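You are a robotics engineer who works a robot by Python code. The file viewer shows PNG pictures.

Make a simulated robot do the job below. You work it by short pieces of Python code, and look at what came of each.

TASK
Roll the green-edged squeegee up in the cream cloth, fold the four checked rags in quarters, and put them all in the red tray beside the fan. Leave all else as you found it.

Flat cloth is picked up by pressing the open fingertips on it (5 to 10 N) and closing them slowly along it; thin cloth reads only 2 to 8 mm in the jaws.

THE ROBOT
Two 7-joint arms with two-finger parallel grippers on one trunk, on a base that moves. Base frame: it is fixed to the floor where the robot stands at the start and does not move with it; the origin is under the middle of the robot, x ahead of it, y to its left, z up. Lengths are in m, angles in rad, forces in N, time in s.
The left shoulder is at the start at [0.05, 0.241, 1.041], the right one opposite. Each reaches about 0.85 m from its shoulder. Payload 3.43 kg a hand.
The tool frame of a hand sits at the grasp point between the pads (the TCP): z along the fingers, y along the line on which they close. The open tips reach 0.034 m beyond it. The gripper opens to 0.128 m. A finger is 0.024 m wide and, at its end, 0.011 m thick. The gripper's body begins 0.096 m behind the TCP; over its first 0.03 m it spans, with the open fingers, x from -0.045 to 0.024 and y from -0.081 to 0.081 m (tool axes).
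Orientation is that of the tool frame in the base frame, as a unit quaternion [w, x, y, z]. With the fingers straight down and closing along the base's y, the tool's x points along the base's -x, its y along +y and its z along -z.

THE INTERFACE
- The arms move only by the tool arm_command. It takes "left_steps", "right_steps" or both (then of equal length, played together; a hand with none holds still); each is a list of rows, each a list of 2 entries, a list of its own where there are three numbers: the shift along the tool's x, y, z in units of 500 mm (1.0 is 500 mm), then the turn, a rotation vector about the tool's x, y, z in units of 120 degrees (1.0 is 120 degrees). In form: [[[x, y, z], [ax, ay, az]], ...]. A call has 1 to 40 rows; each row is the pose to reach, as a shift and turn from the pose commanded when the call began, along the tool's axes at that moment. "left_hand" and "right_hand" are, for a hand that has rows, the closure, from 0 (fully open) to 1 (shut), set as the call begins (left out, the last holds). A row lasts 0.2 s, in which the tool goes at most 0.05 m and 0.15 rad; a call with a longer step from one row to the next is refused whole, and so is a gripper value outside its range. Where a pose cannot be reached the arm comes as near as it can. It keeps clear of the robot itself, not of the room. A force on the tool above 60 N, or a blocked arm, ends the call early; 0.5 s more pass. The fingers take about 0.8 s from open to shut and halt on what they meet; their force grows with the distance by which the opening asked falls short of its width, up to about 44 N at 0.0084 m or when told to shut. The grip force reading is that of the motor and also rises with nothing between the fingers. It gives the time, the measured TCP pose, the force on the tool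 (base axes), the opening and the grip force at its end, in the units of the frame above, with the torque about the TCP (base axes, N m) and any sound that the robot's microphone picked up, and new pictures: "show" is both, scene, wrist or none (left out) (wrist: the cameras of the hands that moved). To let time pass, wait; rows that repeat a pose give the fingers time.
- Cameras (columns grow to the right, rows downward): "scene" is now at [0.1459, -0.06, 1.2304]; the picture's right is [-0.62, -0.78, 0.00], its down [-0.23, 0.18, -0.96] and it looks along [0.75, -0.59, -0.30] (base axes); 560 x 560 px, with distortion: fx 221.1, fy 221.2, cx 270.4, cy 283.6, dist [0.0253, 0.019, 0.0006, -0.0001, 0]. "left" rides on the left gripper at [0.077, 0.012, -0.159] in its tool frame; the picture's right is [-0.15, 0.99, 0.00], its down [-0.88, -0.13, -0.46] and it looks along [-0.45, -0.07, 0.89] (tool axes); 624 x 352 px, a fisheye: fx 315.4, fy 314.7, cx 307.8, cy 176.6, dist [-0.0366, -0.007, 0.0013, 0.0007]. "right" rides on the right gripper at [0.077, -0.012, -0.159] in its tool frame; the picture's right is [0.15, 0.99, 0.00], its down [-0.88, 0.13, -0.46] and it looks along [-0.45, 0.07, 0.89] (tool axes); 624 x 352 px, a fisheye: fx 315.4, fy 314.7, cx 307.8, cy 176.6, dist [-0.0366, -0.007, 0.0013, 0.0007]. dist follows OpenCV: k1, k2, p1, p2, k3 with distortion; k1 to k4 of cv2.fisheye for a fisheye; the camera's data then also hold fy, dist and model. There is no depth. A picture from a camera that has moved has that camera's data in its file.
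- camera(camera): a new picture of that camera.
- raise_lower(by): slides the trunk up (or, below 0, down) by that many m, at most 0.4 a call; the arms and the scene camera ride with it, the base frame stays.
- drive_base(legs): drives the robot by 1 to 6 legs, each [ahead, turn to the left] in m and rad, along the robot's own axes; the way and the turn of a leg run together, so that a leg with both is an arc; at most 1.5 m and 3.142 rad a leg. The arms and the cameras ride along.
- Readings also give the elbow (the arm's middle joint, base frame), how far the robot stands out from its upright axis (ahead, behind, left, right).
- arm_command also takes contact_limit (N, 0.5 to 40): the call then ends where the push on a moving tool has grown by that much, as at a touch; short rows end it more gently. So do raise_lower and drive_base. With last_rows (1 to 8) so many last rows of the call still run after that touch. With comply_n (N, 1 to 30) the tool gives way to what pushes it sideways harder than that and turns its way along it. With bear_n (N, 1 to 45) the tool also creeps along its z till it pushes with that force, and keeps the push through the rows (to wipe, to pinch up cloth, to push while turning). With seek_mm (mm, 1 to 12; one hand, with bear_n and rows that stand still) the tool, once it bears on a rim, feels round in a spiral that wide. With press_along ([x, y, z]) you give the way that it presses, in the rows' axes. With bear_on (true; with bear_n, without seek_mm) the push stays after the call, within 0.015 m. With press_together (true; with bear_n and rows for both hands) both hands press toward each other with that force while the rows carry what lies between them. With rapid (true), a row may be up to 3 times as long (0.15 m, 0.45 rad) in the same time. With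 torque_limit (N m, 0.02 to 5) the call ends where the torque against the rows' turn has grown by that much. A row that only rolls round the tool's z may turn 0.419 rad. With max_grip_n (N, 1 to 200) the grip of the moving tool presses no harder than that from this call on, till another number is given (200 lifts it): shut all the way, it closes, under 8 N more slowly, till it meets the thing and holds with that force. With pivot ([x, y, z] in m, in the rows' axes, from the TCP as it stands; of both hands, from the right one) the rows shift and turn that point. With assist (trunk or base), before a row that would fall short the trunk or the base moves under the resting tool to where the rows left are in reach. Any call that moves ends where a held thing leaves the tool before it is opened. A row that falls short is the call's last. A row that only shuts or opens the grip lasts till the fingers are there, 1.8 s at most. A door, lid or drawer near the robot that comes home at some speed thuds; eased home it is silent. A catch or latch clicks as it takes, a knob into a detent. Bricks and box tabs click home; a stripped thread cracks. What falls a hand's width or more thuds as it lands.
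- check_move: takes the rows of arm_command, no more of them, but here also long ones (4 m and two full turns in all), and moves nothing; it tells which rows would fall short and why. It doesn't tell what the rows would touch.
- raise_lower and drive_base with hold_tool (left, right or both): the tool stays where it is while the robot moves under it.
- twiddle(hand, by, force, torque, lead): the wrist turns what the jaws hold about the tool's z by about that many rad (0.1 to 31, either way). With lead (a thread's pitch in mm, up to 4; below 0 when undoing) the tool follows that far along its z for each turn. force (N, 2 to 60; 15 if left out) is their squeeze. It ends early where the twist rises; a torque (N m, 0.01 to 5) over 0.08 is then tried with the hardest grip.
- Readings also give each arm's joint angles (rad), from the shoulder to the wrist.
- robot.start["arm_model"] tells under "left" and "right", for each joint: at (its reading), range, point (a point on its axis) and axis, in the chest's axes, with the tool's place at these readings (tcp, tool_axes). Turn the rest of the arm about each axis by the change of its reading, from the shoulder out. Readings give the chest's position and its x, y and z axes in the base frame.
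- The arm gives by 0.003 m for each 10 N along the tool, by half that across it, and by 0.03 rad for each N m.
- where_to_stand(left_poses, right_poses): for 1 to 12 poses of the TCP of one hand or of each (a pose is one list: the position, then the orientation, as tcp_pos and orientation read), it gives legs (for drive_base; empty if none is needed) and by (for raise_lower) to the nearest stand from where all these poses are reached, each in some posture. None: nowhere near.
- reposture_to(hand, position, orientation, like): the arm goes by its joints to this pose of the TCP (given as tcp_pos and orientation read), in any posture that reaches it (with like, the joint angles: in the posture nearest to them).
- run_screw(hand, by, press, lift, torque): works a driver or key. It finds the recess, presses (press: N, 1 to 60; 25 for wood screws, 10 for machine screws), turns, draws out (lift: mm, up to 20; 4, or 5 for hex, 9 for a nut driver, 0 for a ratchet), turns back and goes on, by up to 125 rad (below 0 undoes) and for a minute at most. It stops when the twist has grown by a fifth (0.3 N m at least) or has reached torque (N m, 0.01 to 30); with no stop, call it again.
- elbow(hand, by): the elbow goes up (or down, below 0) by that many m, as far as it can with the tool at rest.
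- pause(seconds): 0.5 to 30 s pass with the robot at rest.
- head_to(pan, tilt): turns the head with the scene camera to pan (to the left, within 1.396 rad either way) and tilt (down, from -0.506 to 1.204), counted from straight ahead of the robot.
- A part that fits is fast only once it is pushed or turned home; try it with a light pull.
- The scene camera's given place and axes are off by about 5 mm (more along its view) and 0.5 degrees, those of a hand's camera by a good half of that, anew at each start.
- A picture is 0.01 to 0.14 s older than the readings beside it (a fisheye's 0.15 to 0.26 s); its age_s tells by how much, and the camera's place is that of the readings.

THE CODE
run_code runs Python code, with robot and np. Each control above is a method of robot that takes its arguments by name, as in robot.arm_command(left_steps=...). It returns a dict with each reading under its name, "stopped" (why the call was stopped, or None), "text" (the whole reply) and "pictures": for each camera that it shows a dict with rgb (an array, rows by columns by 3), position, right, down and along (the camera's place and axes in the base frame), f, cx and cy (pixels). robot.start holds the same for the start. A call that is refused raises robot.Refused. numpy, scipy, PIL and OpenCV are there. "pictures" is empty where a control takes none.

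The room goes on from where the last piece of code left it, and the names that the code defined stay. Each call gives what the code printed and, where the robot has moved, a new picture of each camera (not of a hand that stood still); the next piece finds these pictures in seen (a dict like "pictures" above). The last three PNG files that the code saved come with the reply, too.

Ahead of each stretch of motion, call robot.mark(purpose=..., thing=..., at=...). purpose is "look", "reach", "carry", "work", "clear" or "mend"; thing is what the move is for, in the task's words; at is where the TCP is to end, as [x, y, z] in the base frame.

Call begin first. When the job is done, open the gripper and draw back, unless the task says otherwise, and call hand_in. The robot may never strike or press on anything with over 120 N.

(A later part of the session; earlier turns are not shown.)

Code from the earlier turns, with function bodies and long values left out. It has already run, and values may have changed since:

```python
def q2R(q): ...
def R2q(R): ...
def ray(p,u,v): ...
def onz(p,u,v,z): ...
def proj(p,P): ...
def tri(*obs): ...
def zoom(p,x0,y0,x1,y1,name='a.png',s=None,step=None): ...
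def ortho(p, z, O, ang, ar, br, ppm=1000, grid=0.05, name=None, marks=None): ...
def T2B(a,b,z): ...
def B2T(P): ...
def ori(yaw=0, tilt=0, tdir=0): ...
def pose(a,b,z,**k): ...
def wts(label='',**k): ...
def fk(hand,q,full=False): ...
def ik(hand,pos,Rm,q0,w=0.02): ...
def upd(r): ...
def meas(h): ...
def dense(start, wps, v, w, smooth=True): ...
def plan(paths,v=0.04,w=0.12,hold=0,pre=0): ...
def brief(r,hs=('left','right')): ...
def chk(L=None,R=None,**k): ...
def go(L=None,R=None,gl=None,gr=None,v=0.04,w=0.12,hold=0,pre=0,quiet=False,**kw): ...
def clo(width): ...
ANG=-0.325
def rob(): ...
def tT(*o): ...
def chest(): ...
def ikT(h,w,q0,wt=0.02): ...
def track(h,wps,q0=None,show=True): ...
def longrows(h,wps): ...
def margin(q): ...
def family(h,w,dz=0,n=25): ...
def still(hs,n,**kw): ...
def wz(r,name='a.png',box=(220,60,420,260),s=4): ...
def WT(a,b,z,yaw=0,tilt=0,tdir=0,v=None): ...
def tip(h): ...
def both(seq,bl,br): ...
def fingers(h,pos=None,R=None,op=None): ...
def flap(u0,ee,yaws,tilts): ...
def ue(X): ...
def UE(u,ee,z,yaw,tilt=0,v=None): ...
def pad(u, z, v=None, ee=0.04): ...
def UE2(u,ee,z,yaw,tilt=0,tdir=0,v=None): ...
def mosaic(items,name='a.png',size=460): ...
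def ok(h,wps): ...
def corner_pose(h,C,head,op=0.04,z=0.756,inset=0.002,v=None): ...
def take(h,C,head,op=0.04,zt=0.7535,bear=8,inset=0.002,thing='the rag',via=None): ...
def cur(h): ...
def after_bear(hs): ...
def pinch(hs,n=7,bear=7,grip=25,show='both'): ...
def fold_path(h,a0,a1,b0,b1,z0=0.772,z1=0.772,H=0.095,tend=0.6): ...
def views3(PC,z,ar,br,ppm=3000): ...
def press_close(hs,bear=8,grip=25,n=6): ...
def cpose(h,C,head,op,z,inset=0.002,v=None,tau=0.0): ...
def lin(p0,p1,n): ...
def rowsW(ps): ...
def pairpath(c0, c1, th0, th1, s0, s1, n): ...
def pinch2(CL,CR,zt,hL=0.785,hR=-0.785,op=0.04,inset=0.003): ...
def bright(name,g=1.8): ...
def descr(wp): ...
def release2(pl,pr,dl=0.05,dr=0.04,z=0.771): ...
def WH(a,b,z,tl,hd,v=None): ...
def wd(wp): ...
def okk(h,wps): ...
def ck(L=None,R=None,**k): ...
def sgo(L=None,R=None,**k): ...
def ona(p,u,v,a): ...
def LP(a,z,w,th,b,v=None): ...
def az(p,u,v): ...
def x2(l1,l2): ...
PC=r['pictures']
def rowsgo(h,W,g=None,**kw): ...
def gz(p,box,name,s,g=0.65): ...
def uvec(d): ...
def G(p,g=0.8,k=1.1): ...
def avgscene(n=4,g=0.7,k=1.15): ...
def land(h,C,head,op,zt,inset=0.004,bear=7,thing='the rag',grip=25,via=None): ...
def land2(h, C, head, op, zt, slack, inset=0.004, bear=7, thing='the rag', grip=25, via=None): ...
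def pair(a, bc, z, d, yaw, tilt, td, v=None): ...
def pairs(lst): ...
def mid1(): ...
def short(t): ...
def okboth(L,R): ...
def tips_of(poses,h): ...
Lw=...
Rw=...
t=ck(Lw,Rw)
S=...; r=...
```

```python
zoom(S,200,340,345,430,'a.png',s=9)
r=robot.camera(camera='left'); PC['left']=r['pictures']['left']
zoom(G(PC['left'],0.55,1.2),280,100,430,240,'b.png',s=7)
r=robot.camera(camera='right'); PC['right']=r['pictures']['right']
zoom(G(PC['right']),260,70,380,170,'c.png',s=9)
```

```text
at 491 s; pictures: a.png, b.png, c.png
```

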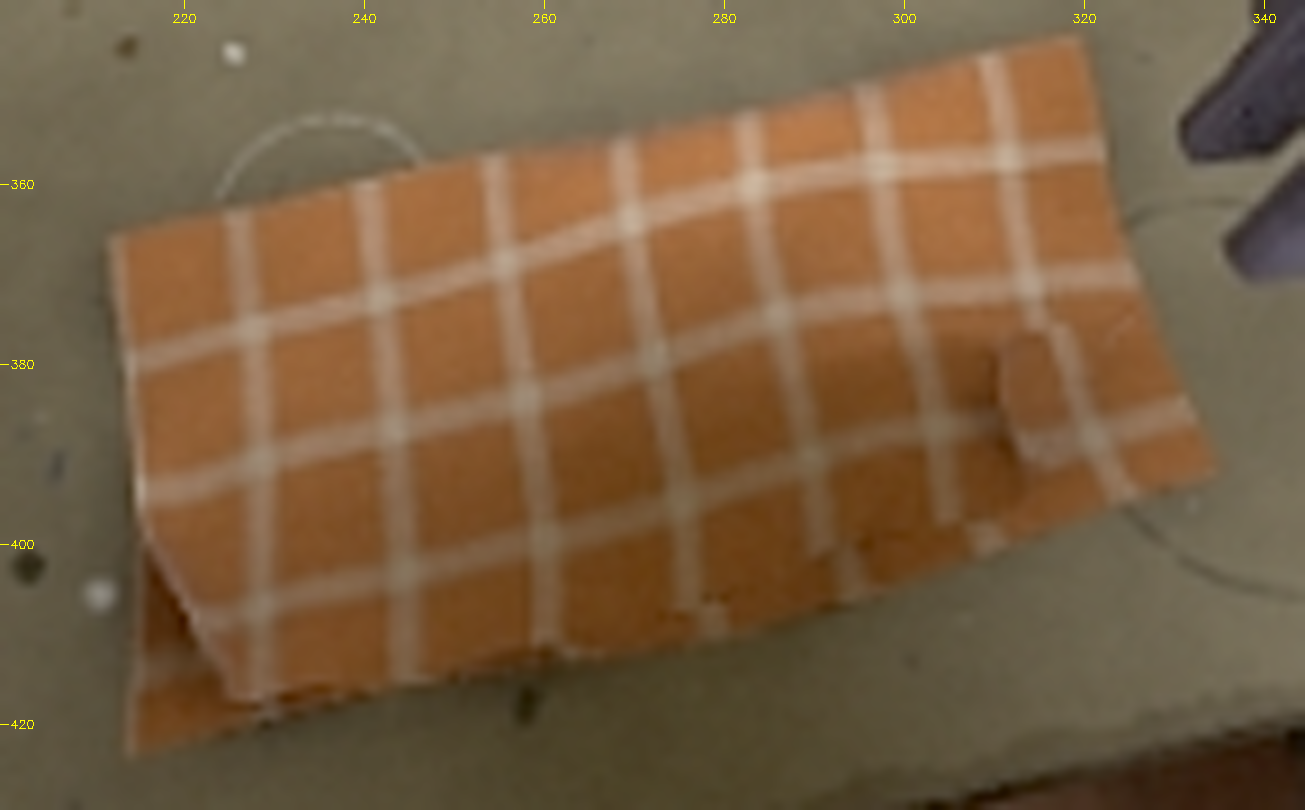

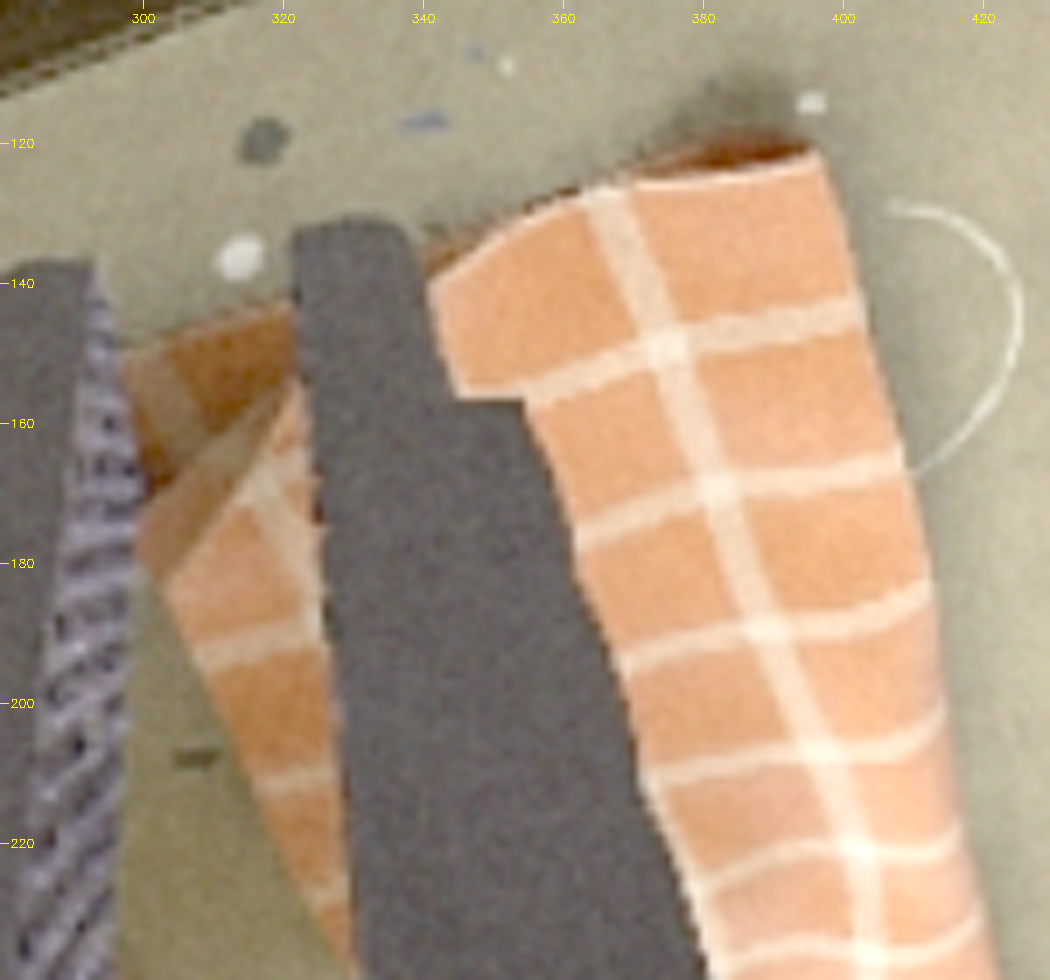

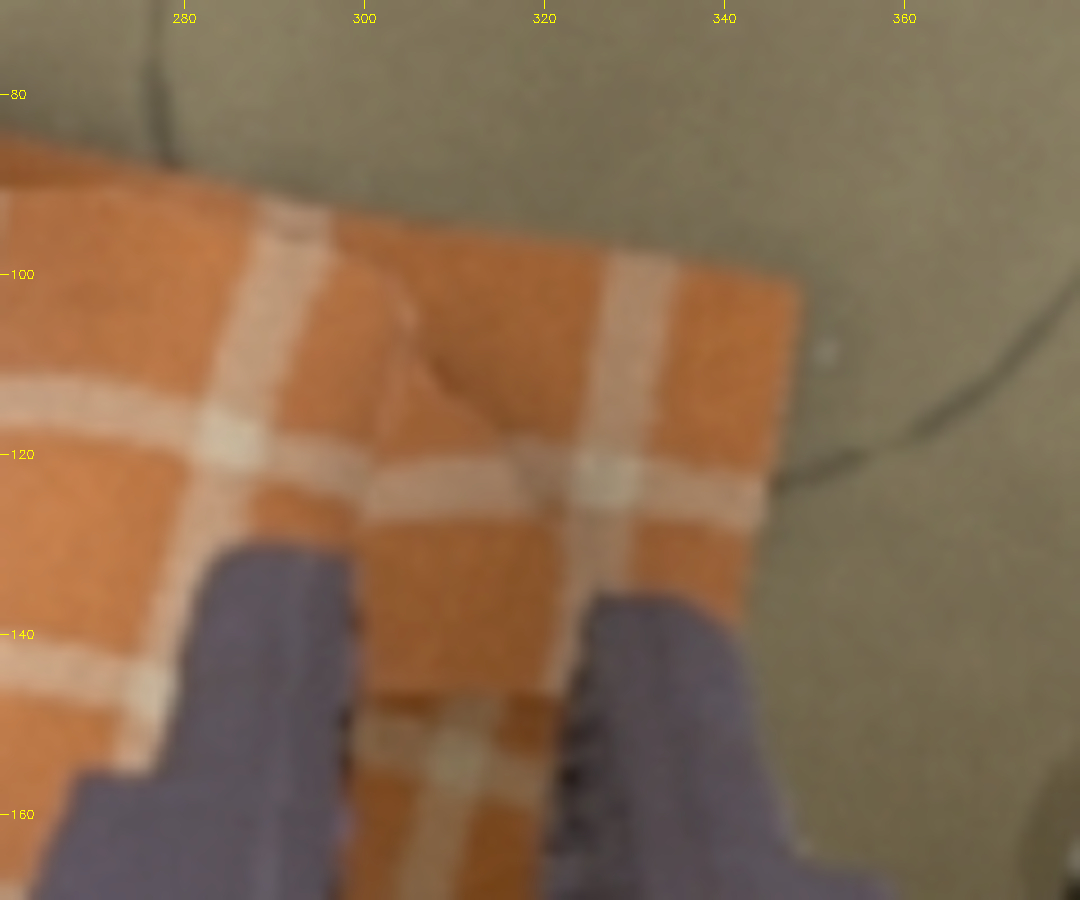

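```python
s=PC['scene']; l=PC['left']
print(tT((s,225,417.5),(l,303,183)))
print(tT((s,222,408.5),(l,316,167)))
print(tT((s,215,394.5),(l,341,140)))
print(tT((s,228.3,376),(l,374.5,149)))
print(tT((s,211.5,366),(l,396,121)))
print(tT((s,244,414.8),(l,318.5,212)))
print(B2T(l['position']),B2T(s['position']))
```

```text
(array([1.0724, 0.6328, 0.7747]), [0.0077, 0.0077])
(array([1.0913, 0.6398, 0.767 ]), [0.0066, 0.0066])
(array([1.1245, 0.6553, 0.7599]), [0.0064, 0.0064])
(array([1.1569, 0.6252, 0.7578]), [0.0032, 0.0032])
(array([1.1831, 0.6616, 0.7714]), [0.0032, 0.0032])
(array([1.0706, 0.5934, 0.7824]), [0.011, 0.011])
[1.1344 0.8459 1.0039] [0.9281 0.5701 1.2885]
at 491 s; pictures: none, as the robot has not moved
```

```python
Rw=[WT(1.135,0.45,0.805,1.0,0.1,1.2,v=0.03),WT(1.143,0.463,0.775,0.785,0,0,v=0.02),WT(1.138,0.458,0.7615,0.785,0,0,v=0.01)]
Rs=[WT(1.072,0.390,0.7615,0.785,0,0,v=0.012),WT(1.068,0.385,0.78,0.7,0,0,v=0.015),WT(1.11,0.46,0.825,0.25,0,0,v=0.035),WT(1.13,0.52,0.82,0.0,0,0,v=0.035)]
Lw=[WT(1.15,0.86,0.87,-1.6,0.2,-1.5)]
print(ck(None,Rw+Rs),ck(Lw,Rw))
robot.mark(purpose='mend',thing='the orange checked rag',at=list(map(float,T2B(1.072,0.39,0.795))))
r=sgo(Lw,Rw,gr=1.0,max_grip_n=20,quiet=True); print(tip('right'))
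r=sgo(None,Rs[:1],quiet=True); print(tip('right'))
robot.mark(purpose='reach',thing='the orange checked rag',at=list(map(float,T2B(1.13,0.52,0.855))))
r=sgo(None,Rs[1:],gr=clo(0.046),max_grip_n=200,hold=1,show='both')
PC.update(r['pictures'])
S=avgscene(3)
ortho(S,0.755,(0,0),ANG,(1.0,1.30),(0.34,0.72),2800,0.02,'a.png')
ortho(G(PC['right']),0.757,(0,0),ANG,(1.0,1.30),(0.34,0.72),2800,0.02,'b.png')
```

```text
every row is in reach every row is in reach
[1.1366 0.4573 0.7596]
[1.0705 0.3894 0.7597]
t=497.8
  right T=[1.1285 0.5192 0.8529] F=[-1.3 -0.4 -0.8] open=0.0455 gf=0.0 q=[ 1.68  0.44 -1.88  2.04  1.54 -1.29  1.59]
  > right joints allow a turn about the tool's z of: [1.396, -4.538]
  > stops so far: 1
at 498 s; pictures: scene, right, left, a.png, b.png
```

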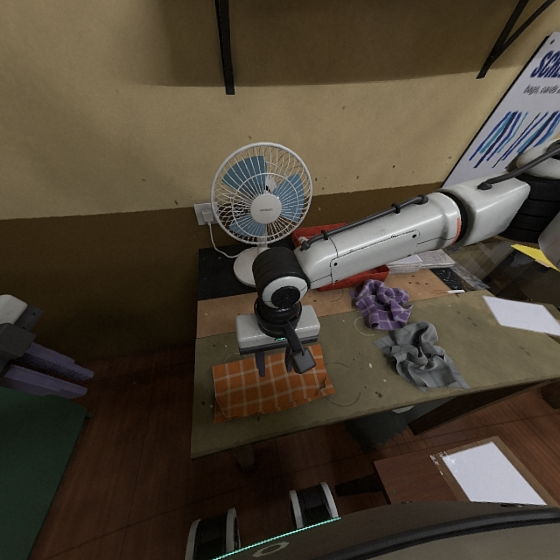

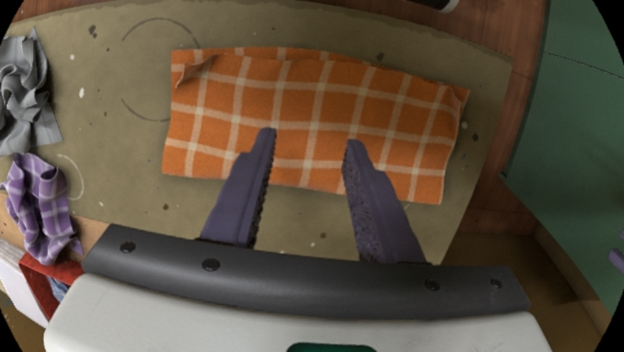

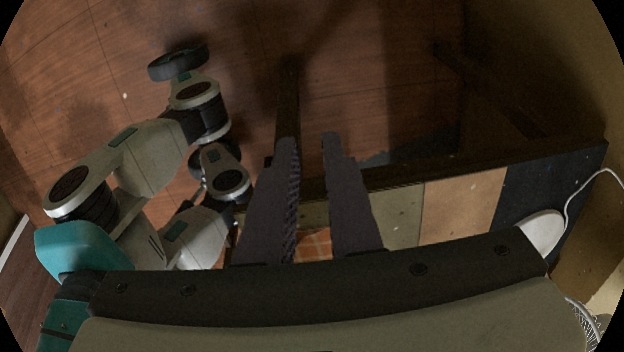

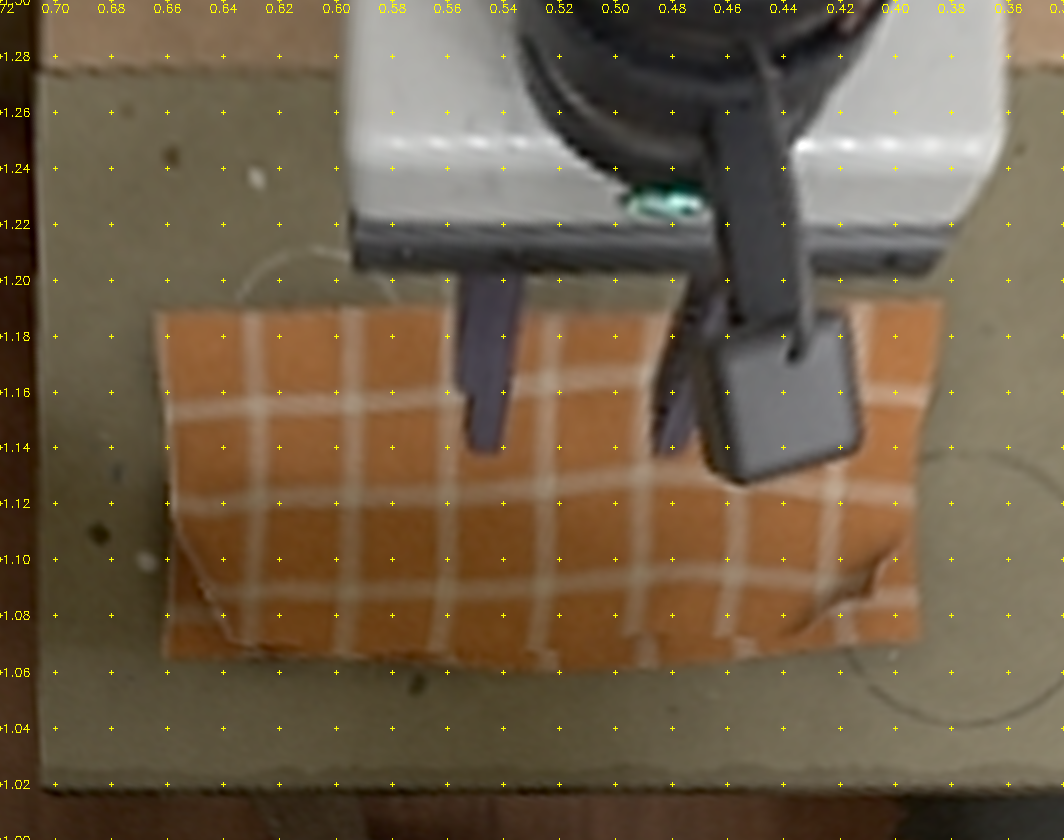

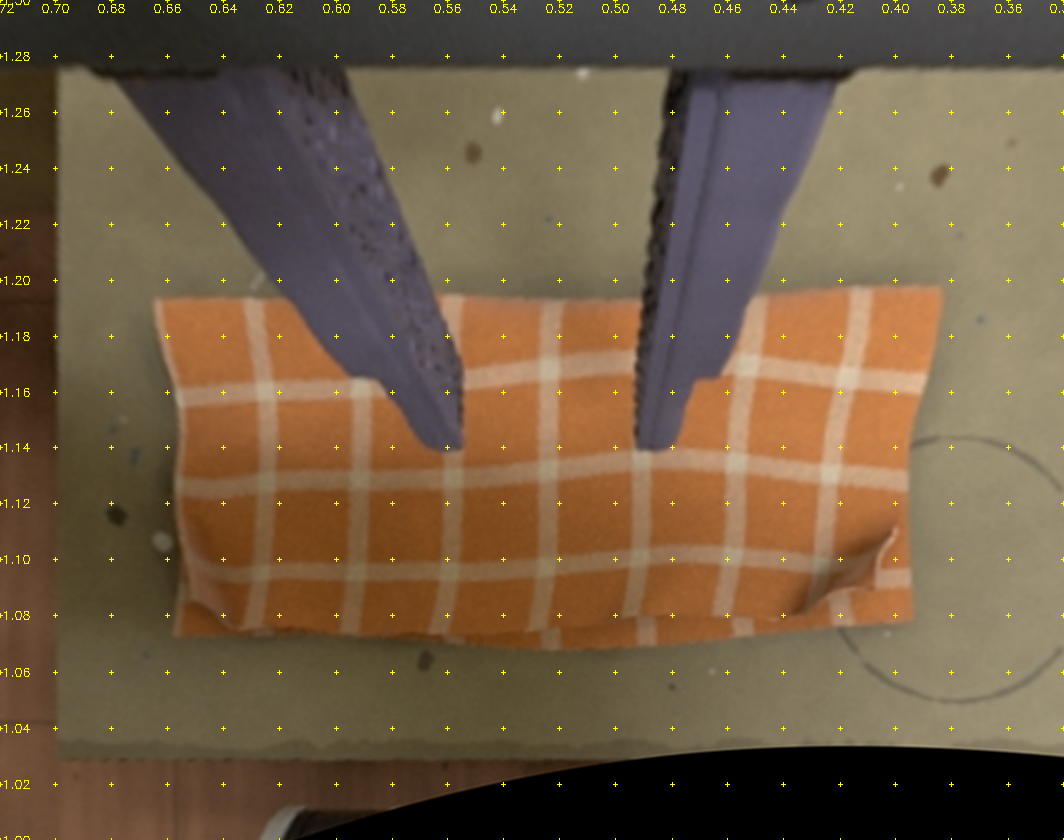

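```python
P=np.array([1.133,0.5245]); zt=0.7555
r=sgo(R=[WT(*P,zt+0.022,0,v=0.025),WT(*P,zt+0.011,0,v=0.012)],quiet=True)
err=np.r_[P,zt+0.011]-tip('right'); print(err)
r=go(R=[WT(*(P+err[:2]),zt+0.001+err[2],0,v=0.012)],quiet=True)
robot.mark(purpose='work',thing='the orange checked rag',at=list(map(float,T2B(*P,zt+0.034))))
r=pinch(['right'],n=3,bear=7,grip=25); PC.update(r['pictures'])
S=avgscene(3)
ortho(S,0.755,(0,0),ANG,(1.0,1.30),(0.34,0.72),2800,0.02,'a.png')
r=robot.camera(camera='right'); PC['right']=r['pictures']['right']
zoom(G(PC['right']),140,0,500,230,'b.png',s=3)
```

```text
[ 0.0016 -0.      0.0017]
t=500.5
  right T=[1.133  0.5237 0.7879] F=[-2.5 -2.2 11.1] open=0.0455 gf=0.3 q=[ 1.56  0.39 -1.97  1.95  1.4  -1.2   1.6 ]
  > right joints allow a turn about the tool's z of: [1.396, -4.538]
  > stops so far: 1
t=503.7
  right T=[1.1336 0.5243 0.788 ] F=[-0.2 -0.9  8.4] open=0.0033 gf=27.2 q=[ 1.56  0.39 -1.97  1.95  1.4  -1.2   1.59]
  > right joints allow a turn about the tool's z of: [1.396, -4.538]
  > stops so far: 1
right tip [1.1337 0.5245 0.754 ]
at 504 s; pictures: scene, right, a.png, b.png
```

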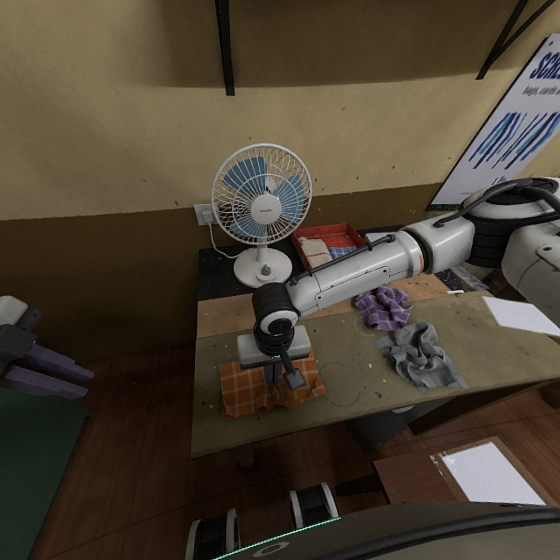

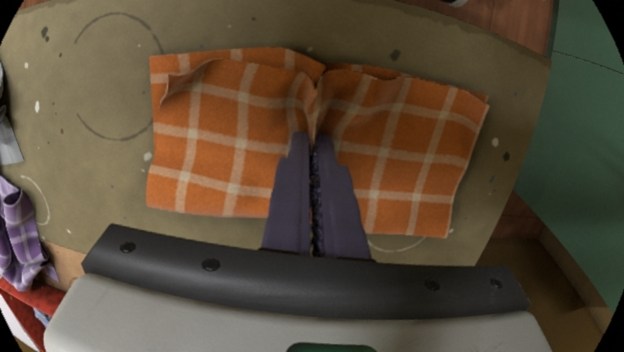

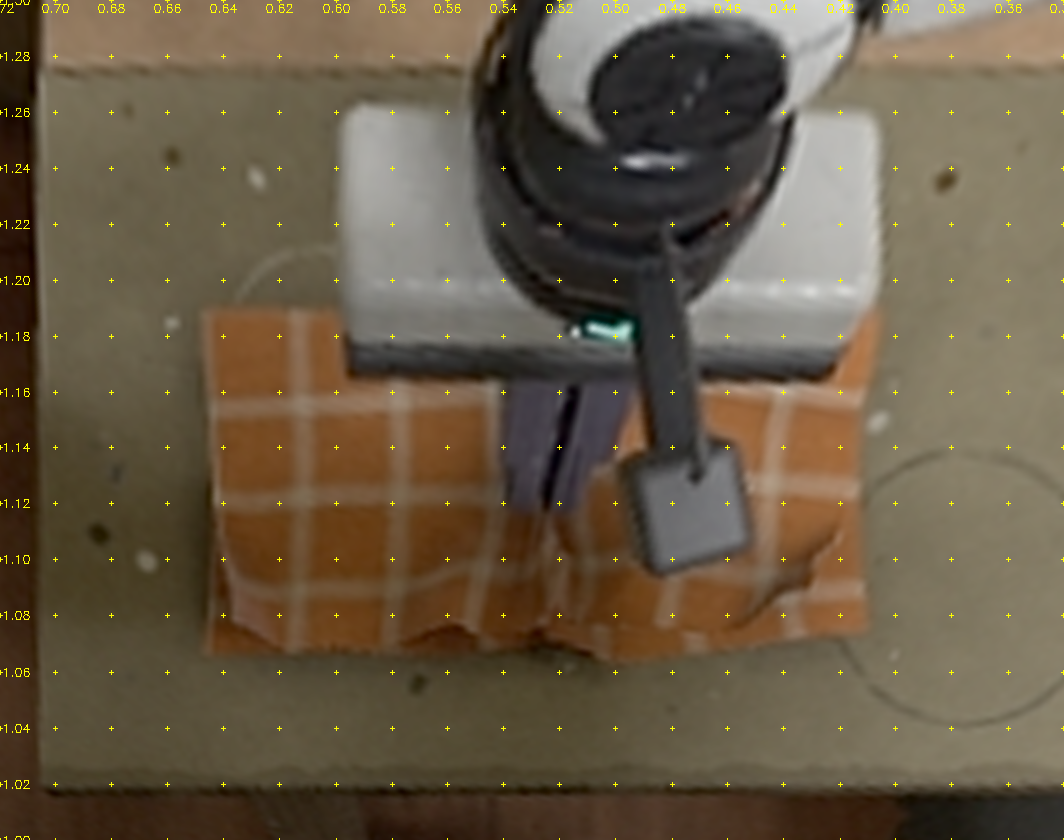

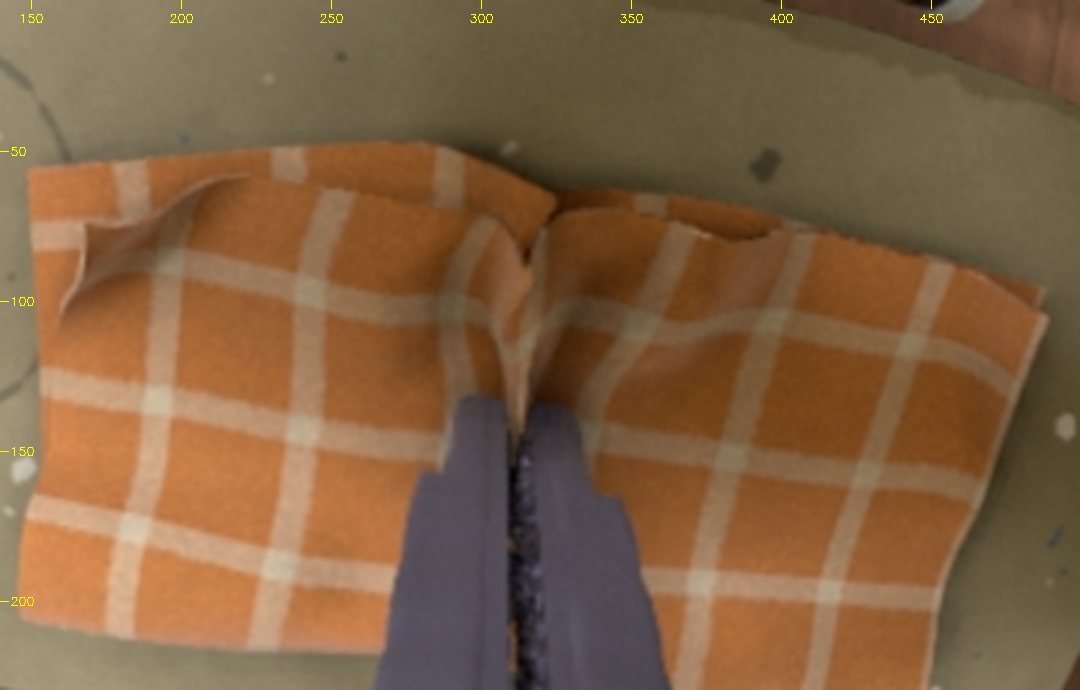

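```python
r=sgo(R=[WT(1.133,0.5245,0.775,0,v=0.012),WT(1.133,0.5245,0.83,0,v=0.02)],hold=1,show='both')
PC.update(r['pictures'])
S=avgscene(2); zoom(S,200,320,345,430,'a.png',s=8)
zoom(G(PC['right']),170,0,470,230,'b.png',s=4)
```

```text
t=505.3
  right T=[1.1327 0.524  0.8633] F=[-0.8 -1.  -3. ] open=0.0033 gf=26.6 q=[ 1.68  0.43 -1.84  2.02  1.56 -1.32  1.58]
  > right joints allow a turn about the tool's z of: [1.396, -4.538]
  > stops so far: 1
at 505 s; pictures: scene, right, a.png, b.png
```

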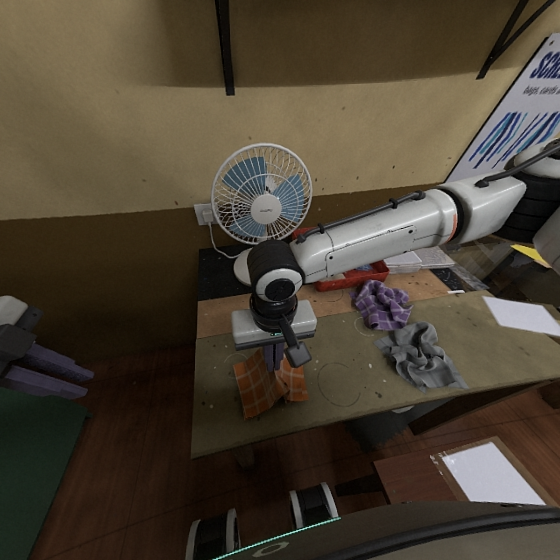

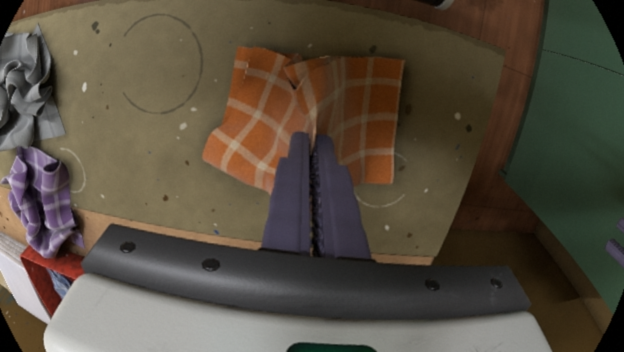

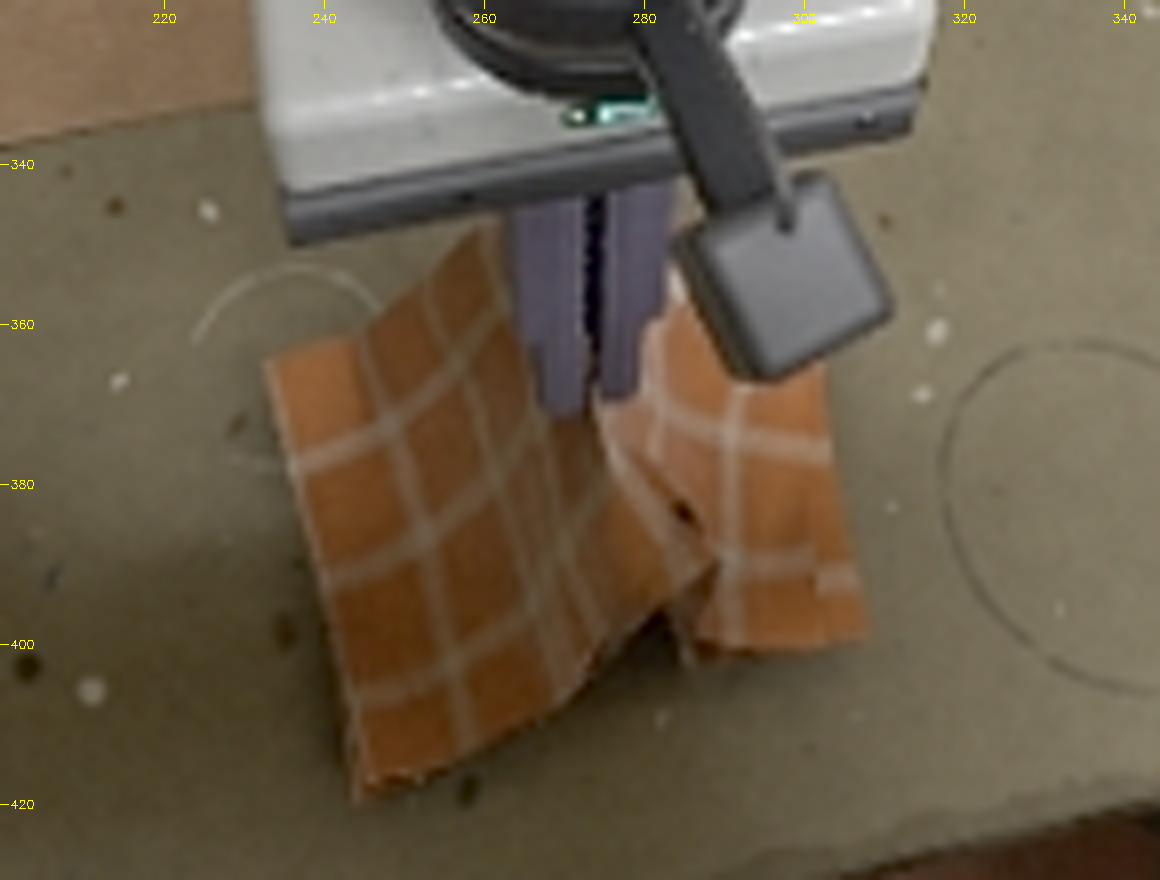

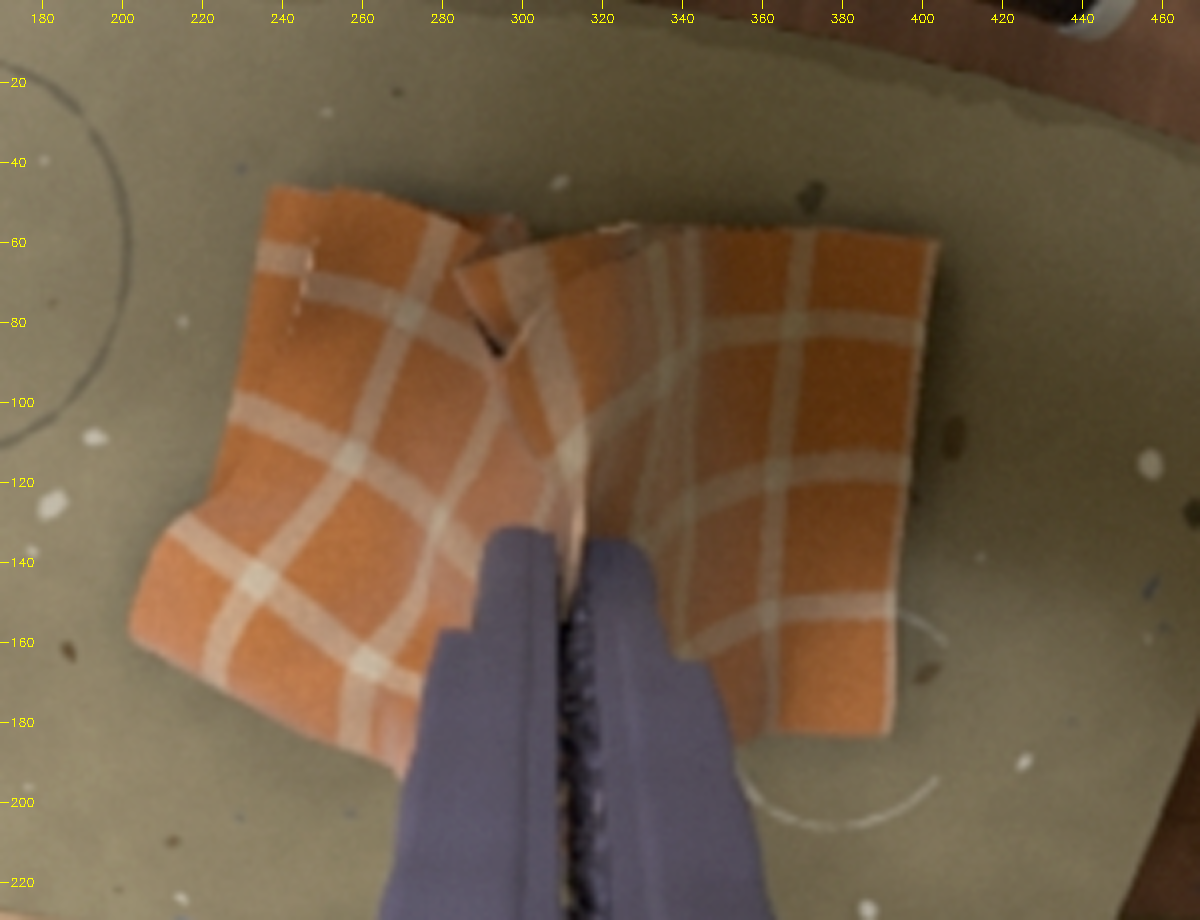

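```python
Rw=[WT(1.13,0.52,0.885,0.0,v=0.025),WT(1.08,0.49,0.895,0.8,0.15,1.571,v=0.03),WT(1.005,0.47,0.89,1.571,0.25,2.6,v=0.03)]
print(ck(None,Rw))
for W in ([WT(1.0,0.45,0.89,1.571,0.3,3.0)],[WT(1.0,0.40,0.89,1.571,0.35,3.1)],[WT(1.0,0.36,0.89,1.571,0.4,3.1)],[WT(1.0,0.36,0.89,1.571,0.25,3.1)]):
    print(okk('right',Rw[:2]+W))
```

```text
every row is in reach
ok
ok
ok
ok
at 505 s; pictures: scene
```

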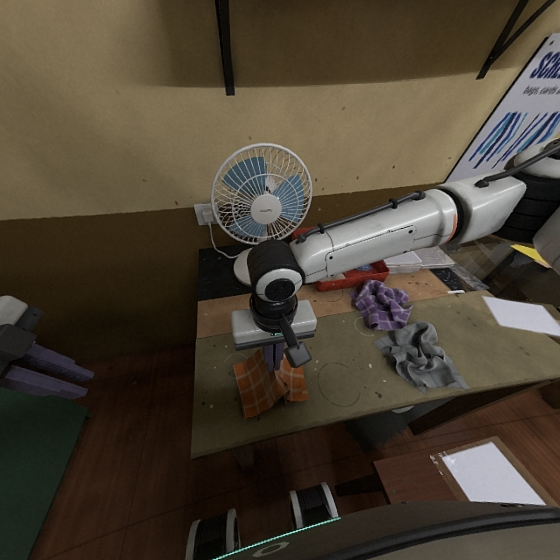

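```python
Rw=[WT(1.13,0.52,0.885,0.0,v=0.025),WT(1.09,0.44,0.897,0.8,0.15,2.6,v=0.03),WT(1.0,0.345,0.89,1.571,0.4,3.1,v=0.03)]
robot.mark(purpose='work',thing='the orange checked rag',at=list(map(float,T2B(1.013,0.345,0.92))))
r=sgo(R=Rw,w=0.11,hold=2,show='both')
PC.update(r['pictures'])
S=avgscene(2); zoom(S,300,340,460,480,'a.png',s=7)
r=robot.camera(camera='left'); PC['left']=r['pictures']['left']
zoom(G(PC['right']),170,0,470,230,'b.png',s=4)
```

```text
t=509.4
  right T=[1.0125 0.3445 0.9209] F=[ 2.1  3.  -1.9] open=0.0033 gf=27.5 q=[ 1.65  1.14 -1.68  2.33  1.94 -1.66 -0.38]
  > right joints allow a turn about the tool's z of: [3.491, -2.618]
  > stops so far: 1
at 511 s; pictures: scene, right, a.png, b.png
```

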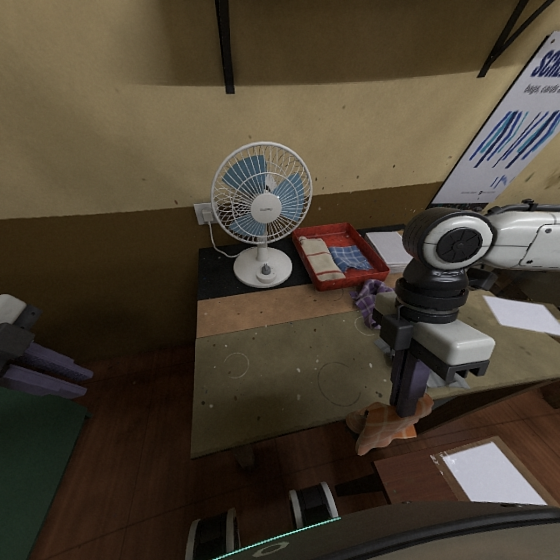

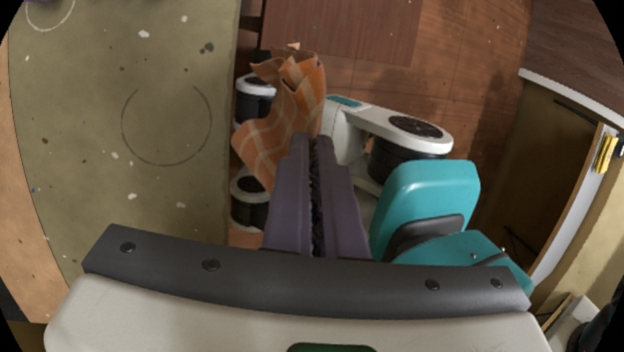

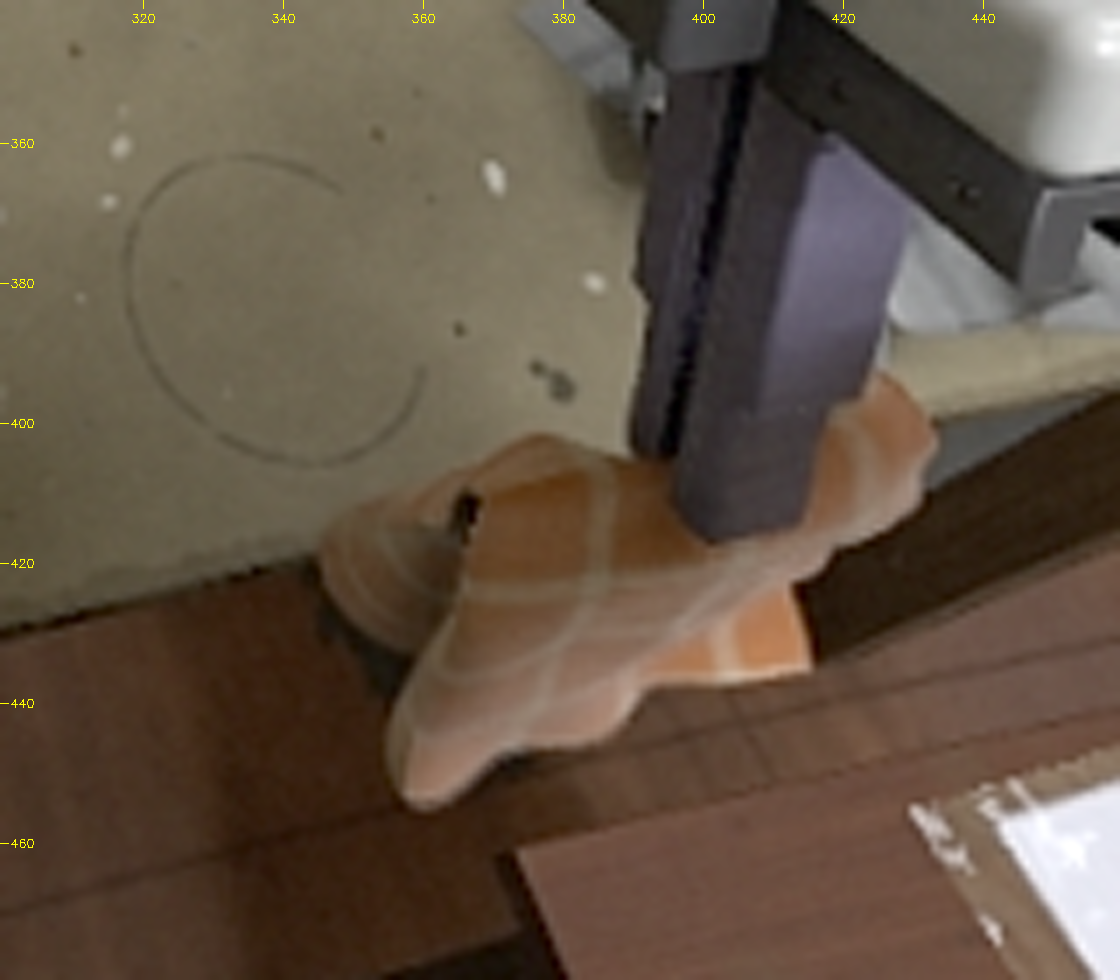

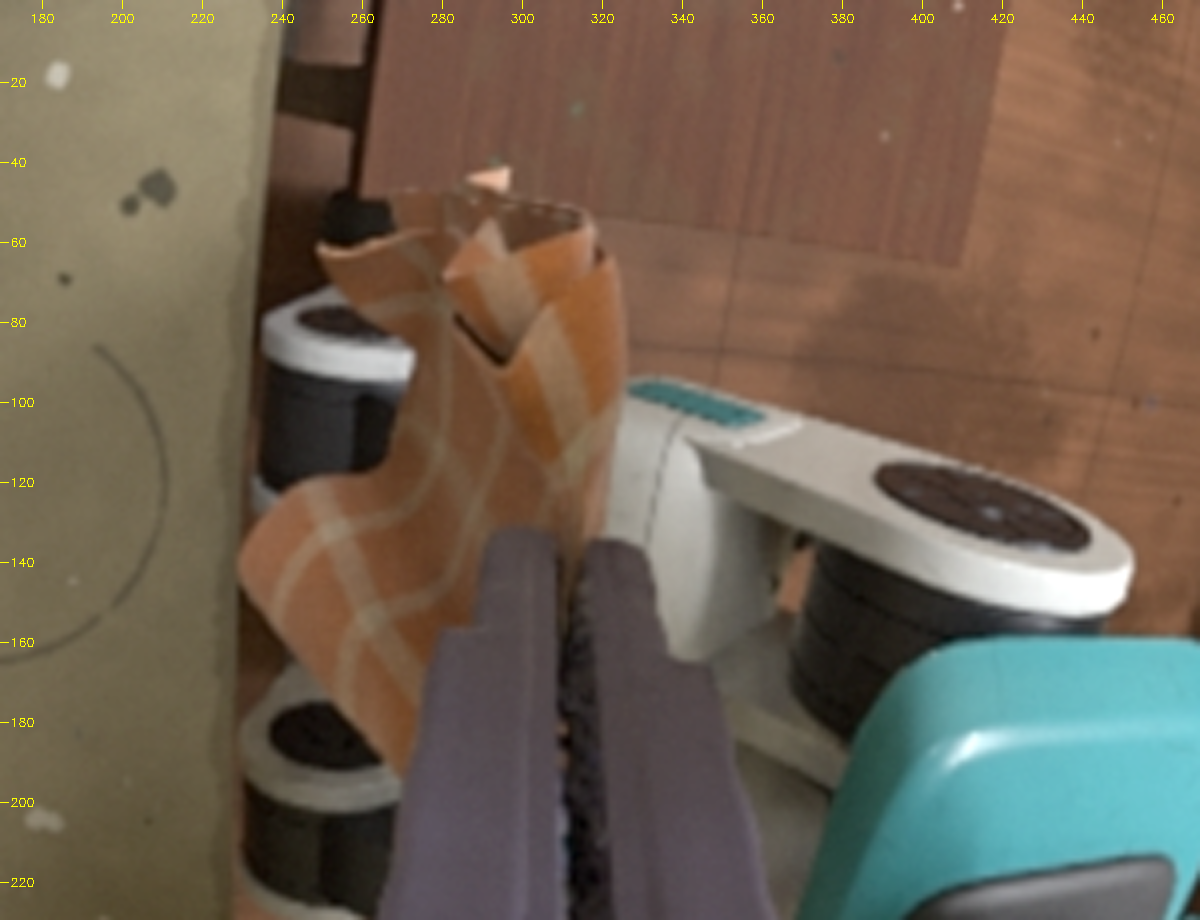

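```python
Rw=[WT(0.99,0.33,0.85,1.4,0.4,3.0,v=0.025),WT(0.992,0.325,0.80,1.3,0.45,2.9,v=0.025),WT(1.028,0.337,0.778,1.35,0.5,2.95,v=0.015)]
print(ck(None,Rw+[WT(1.06,0.345,0.772,1.5,0.5,3.05),WT(1.10,0.345,0.77,1.571,0.5,3.14)]))
r=sgo(R=Rw,hold=1,show='both')
PC.update(r['pictures'])
S=avgscene(2); zoom(S,300,340,460,480,'a.png',s=7)
zoom(G(PC['right']),170,0,470,230,'b.png',s=4)
```

```text
every row is in reach
t=512.7
  right T=[1.044  0.3334 0.8073] F=[-1.6 -1.  -2. ] open=0.0033 gf=27.5 q=[ 1.43  1.07 -1.85  2.03  1.78 -1.46 -0.44]
  > right joints allow a turn about the tool's z of: [3.491, -2.443]
  > stops so far: 1
at 513 s; pictures: scene, right, a.png, b.png
```

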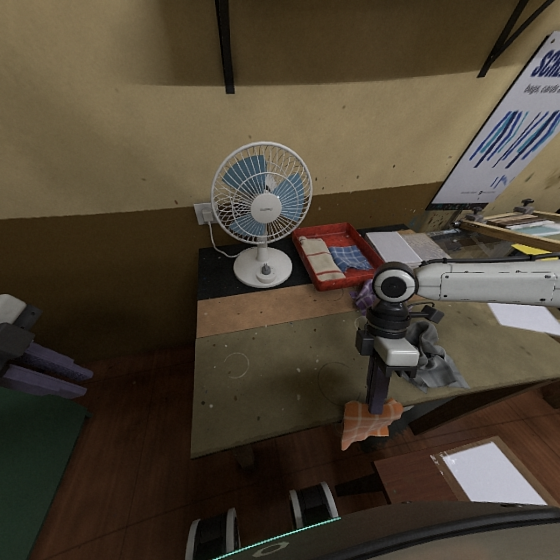

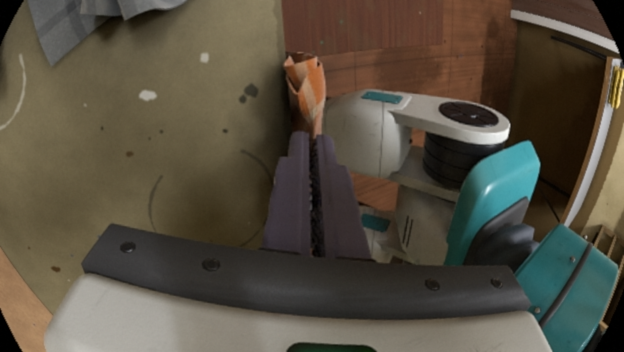

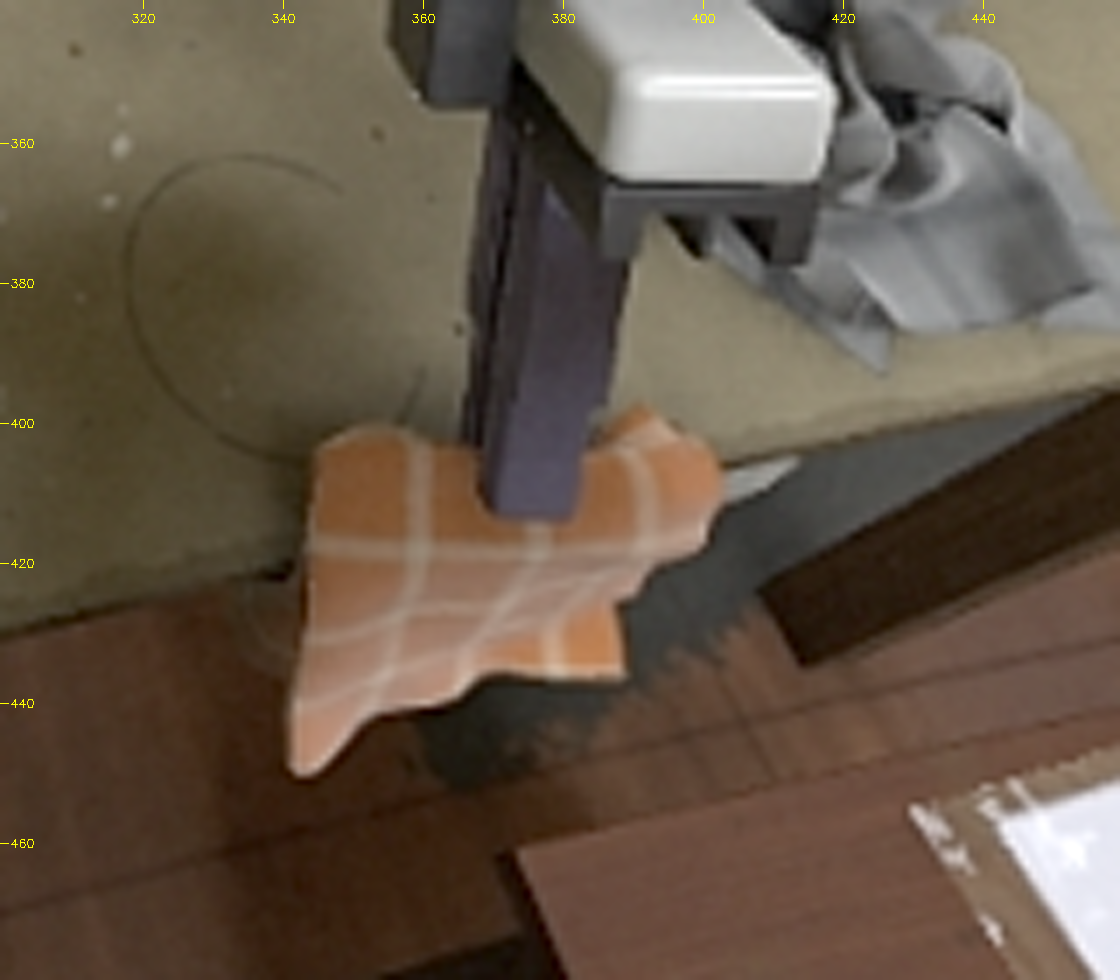

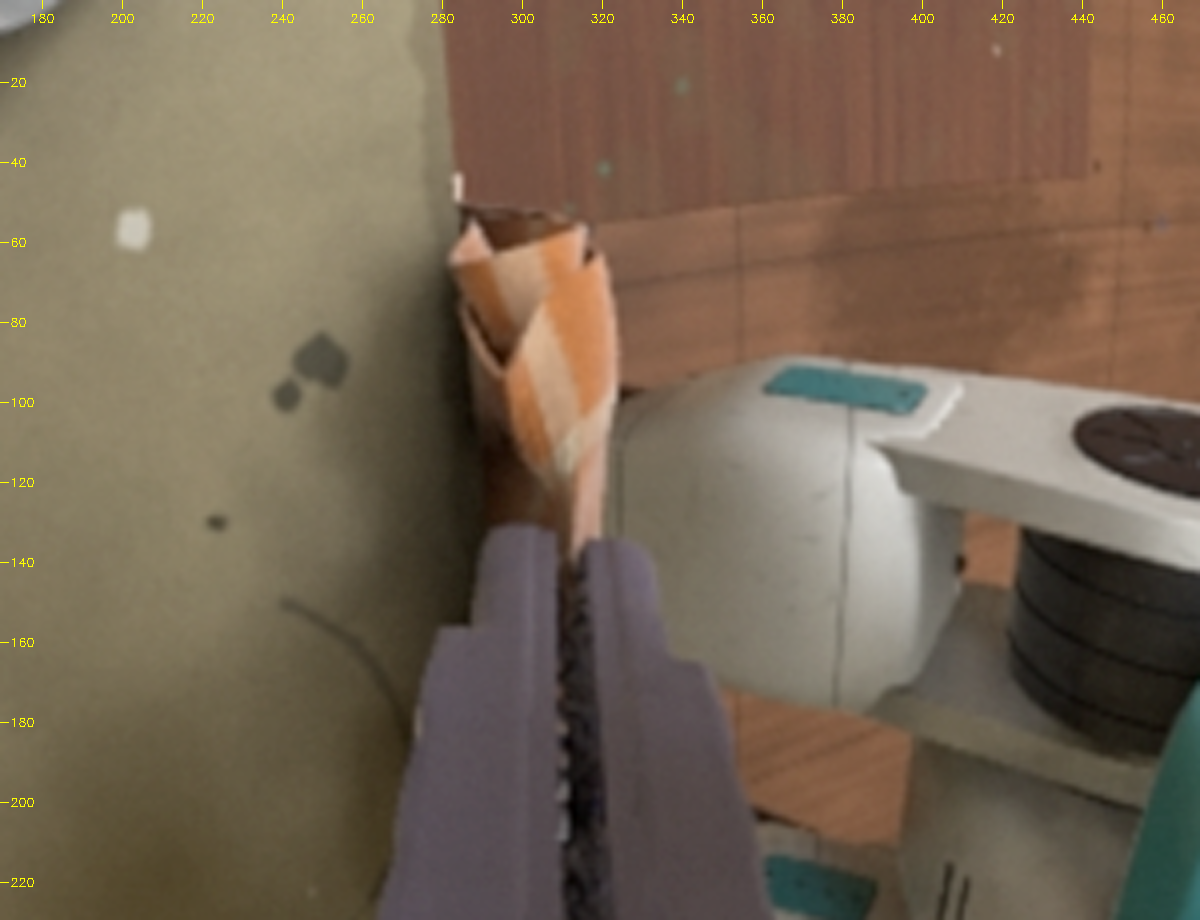

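```python
Rw=[WT(1.055,0.347,0.773,1.45,0.5,3.03,v=0.012),WT(1.085,0.35,0.771,1.571,0.5,3.14,v=0.012)]
r=sgo(R=Rw,hold=1,show='both')
PC.update(r['pictures'])
S=avgscene(2); zoom(S,300,340,460,480,'a.png',s=7)
zoom(G(PC['right']),230,0,470,230,'b.png',s=4)
```

```text
t=515.0
  right T=[1.1006 0.3493 0.8006] F=[-1.6  0.8 -1.2] open=0.0033 gf=27.1 q=[ 1.44  0.86 -1.84  1.81  1.8  -1.53 -0.66]
  > right joints allow a turn about the tool's z of: [3.665, -2.269]
  > stops so far: 1
at 516 s; pictures: scene, right, a.png, b.png
```

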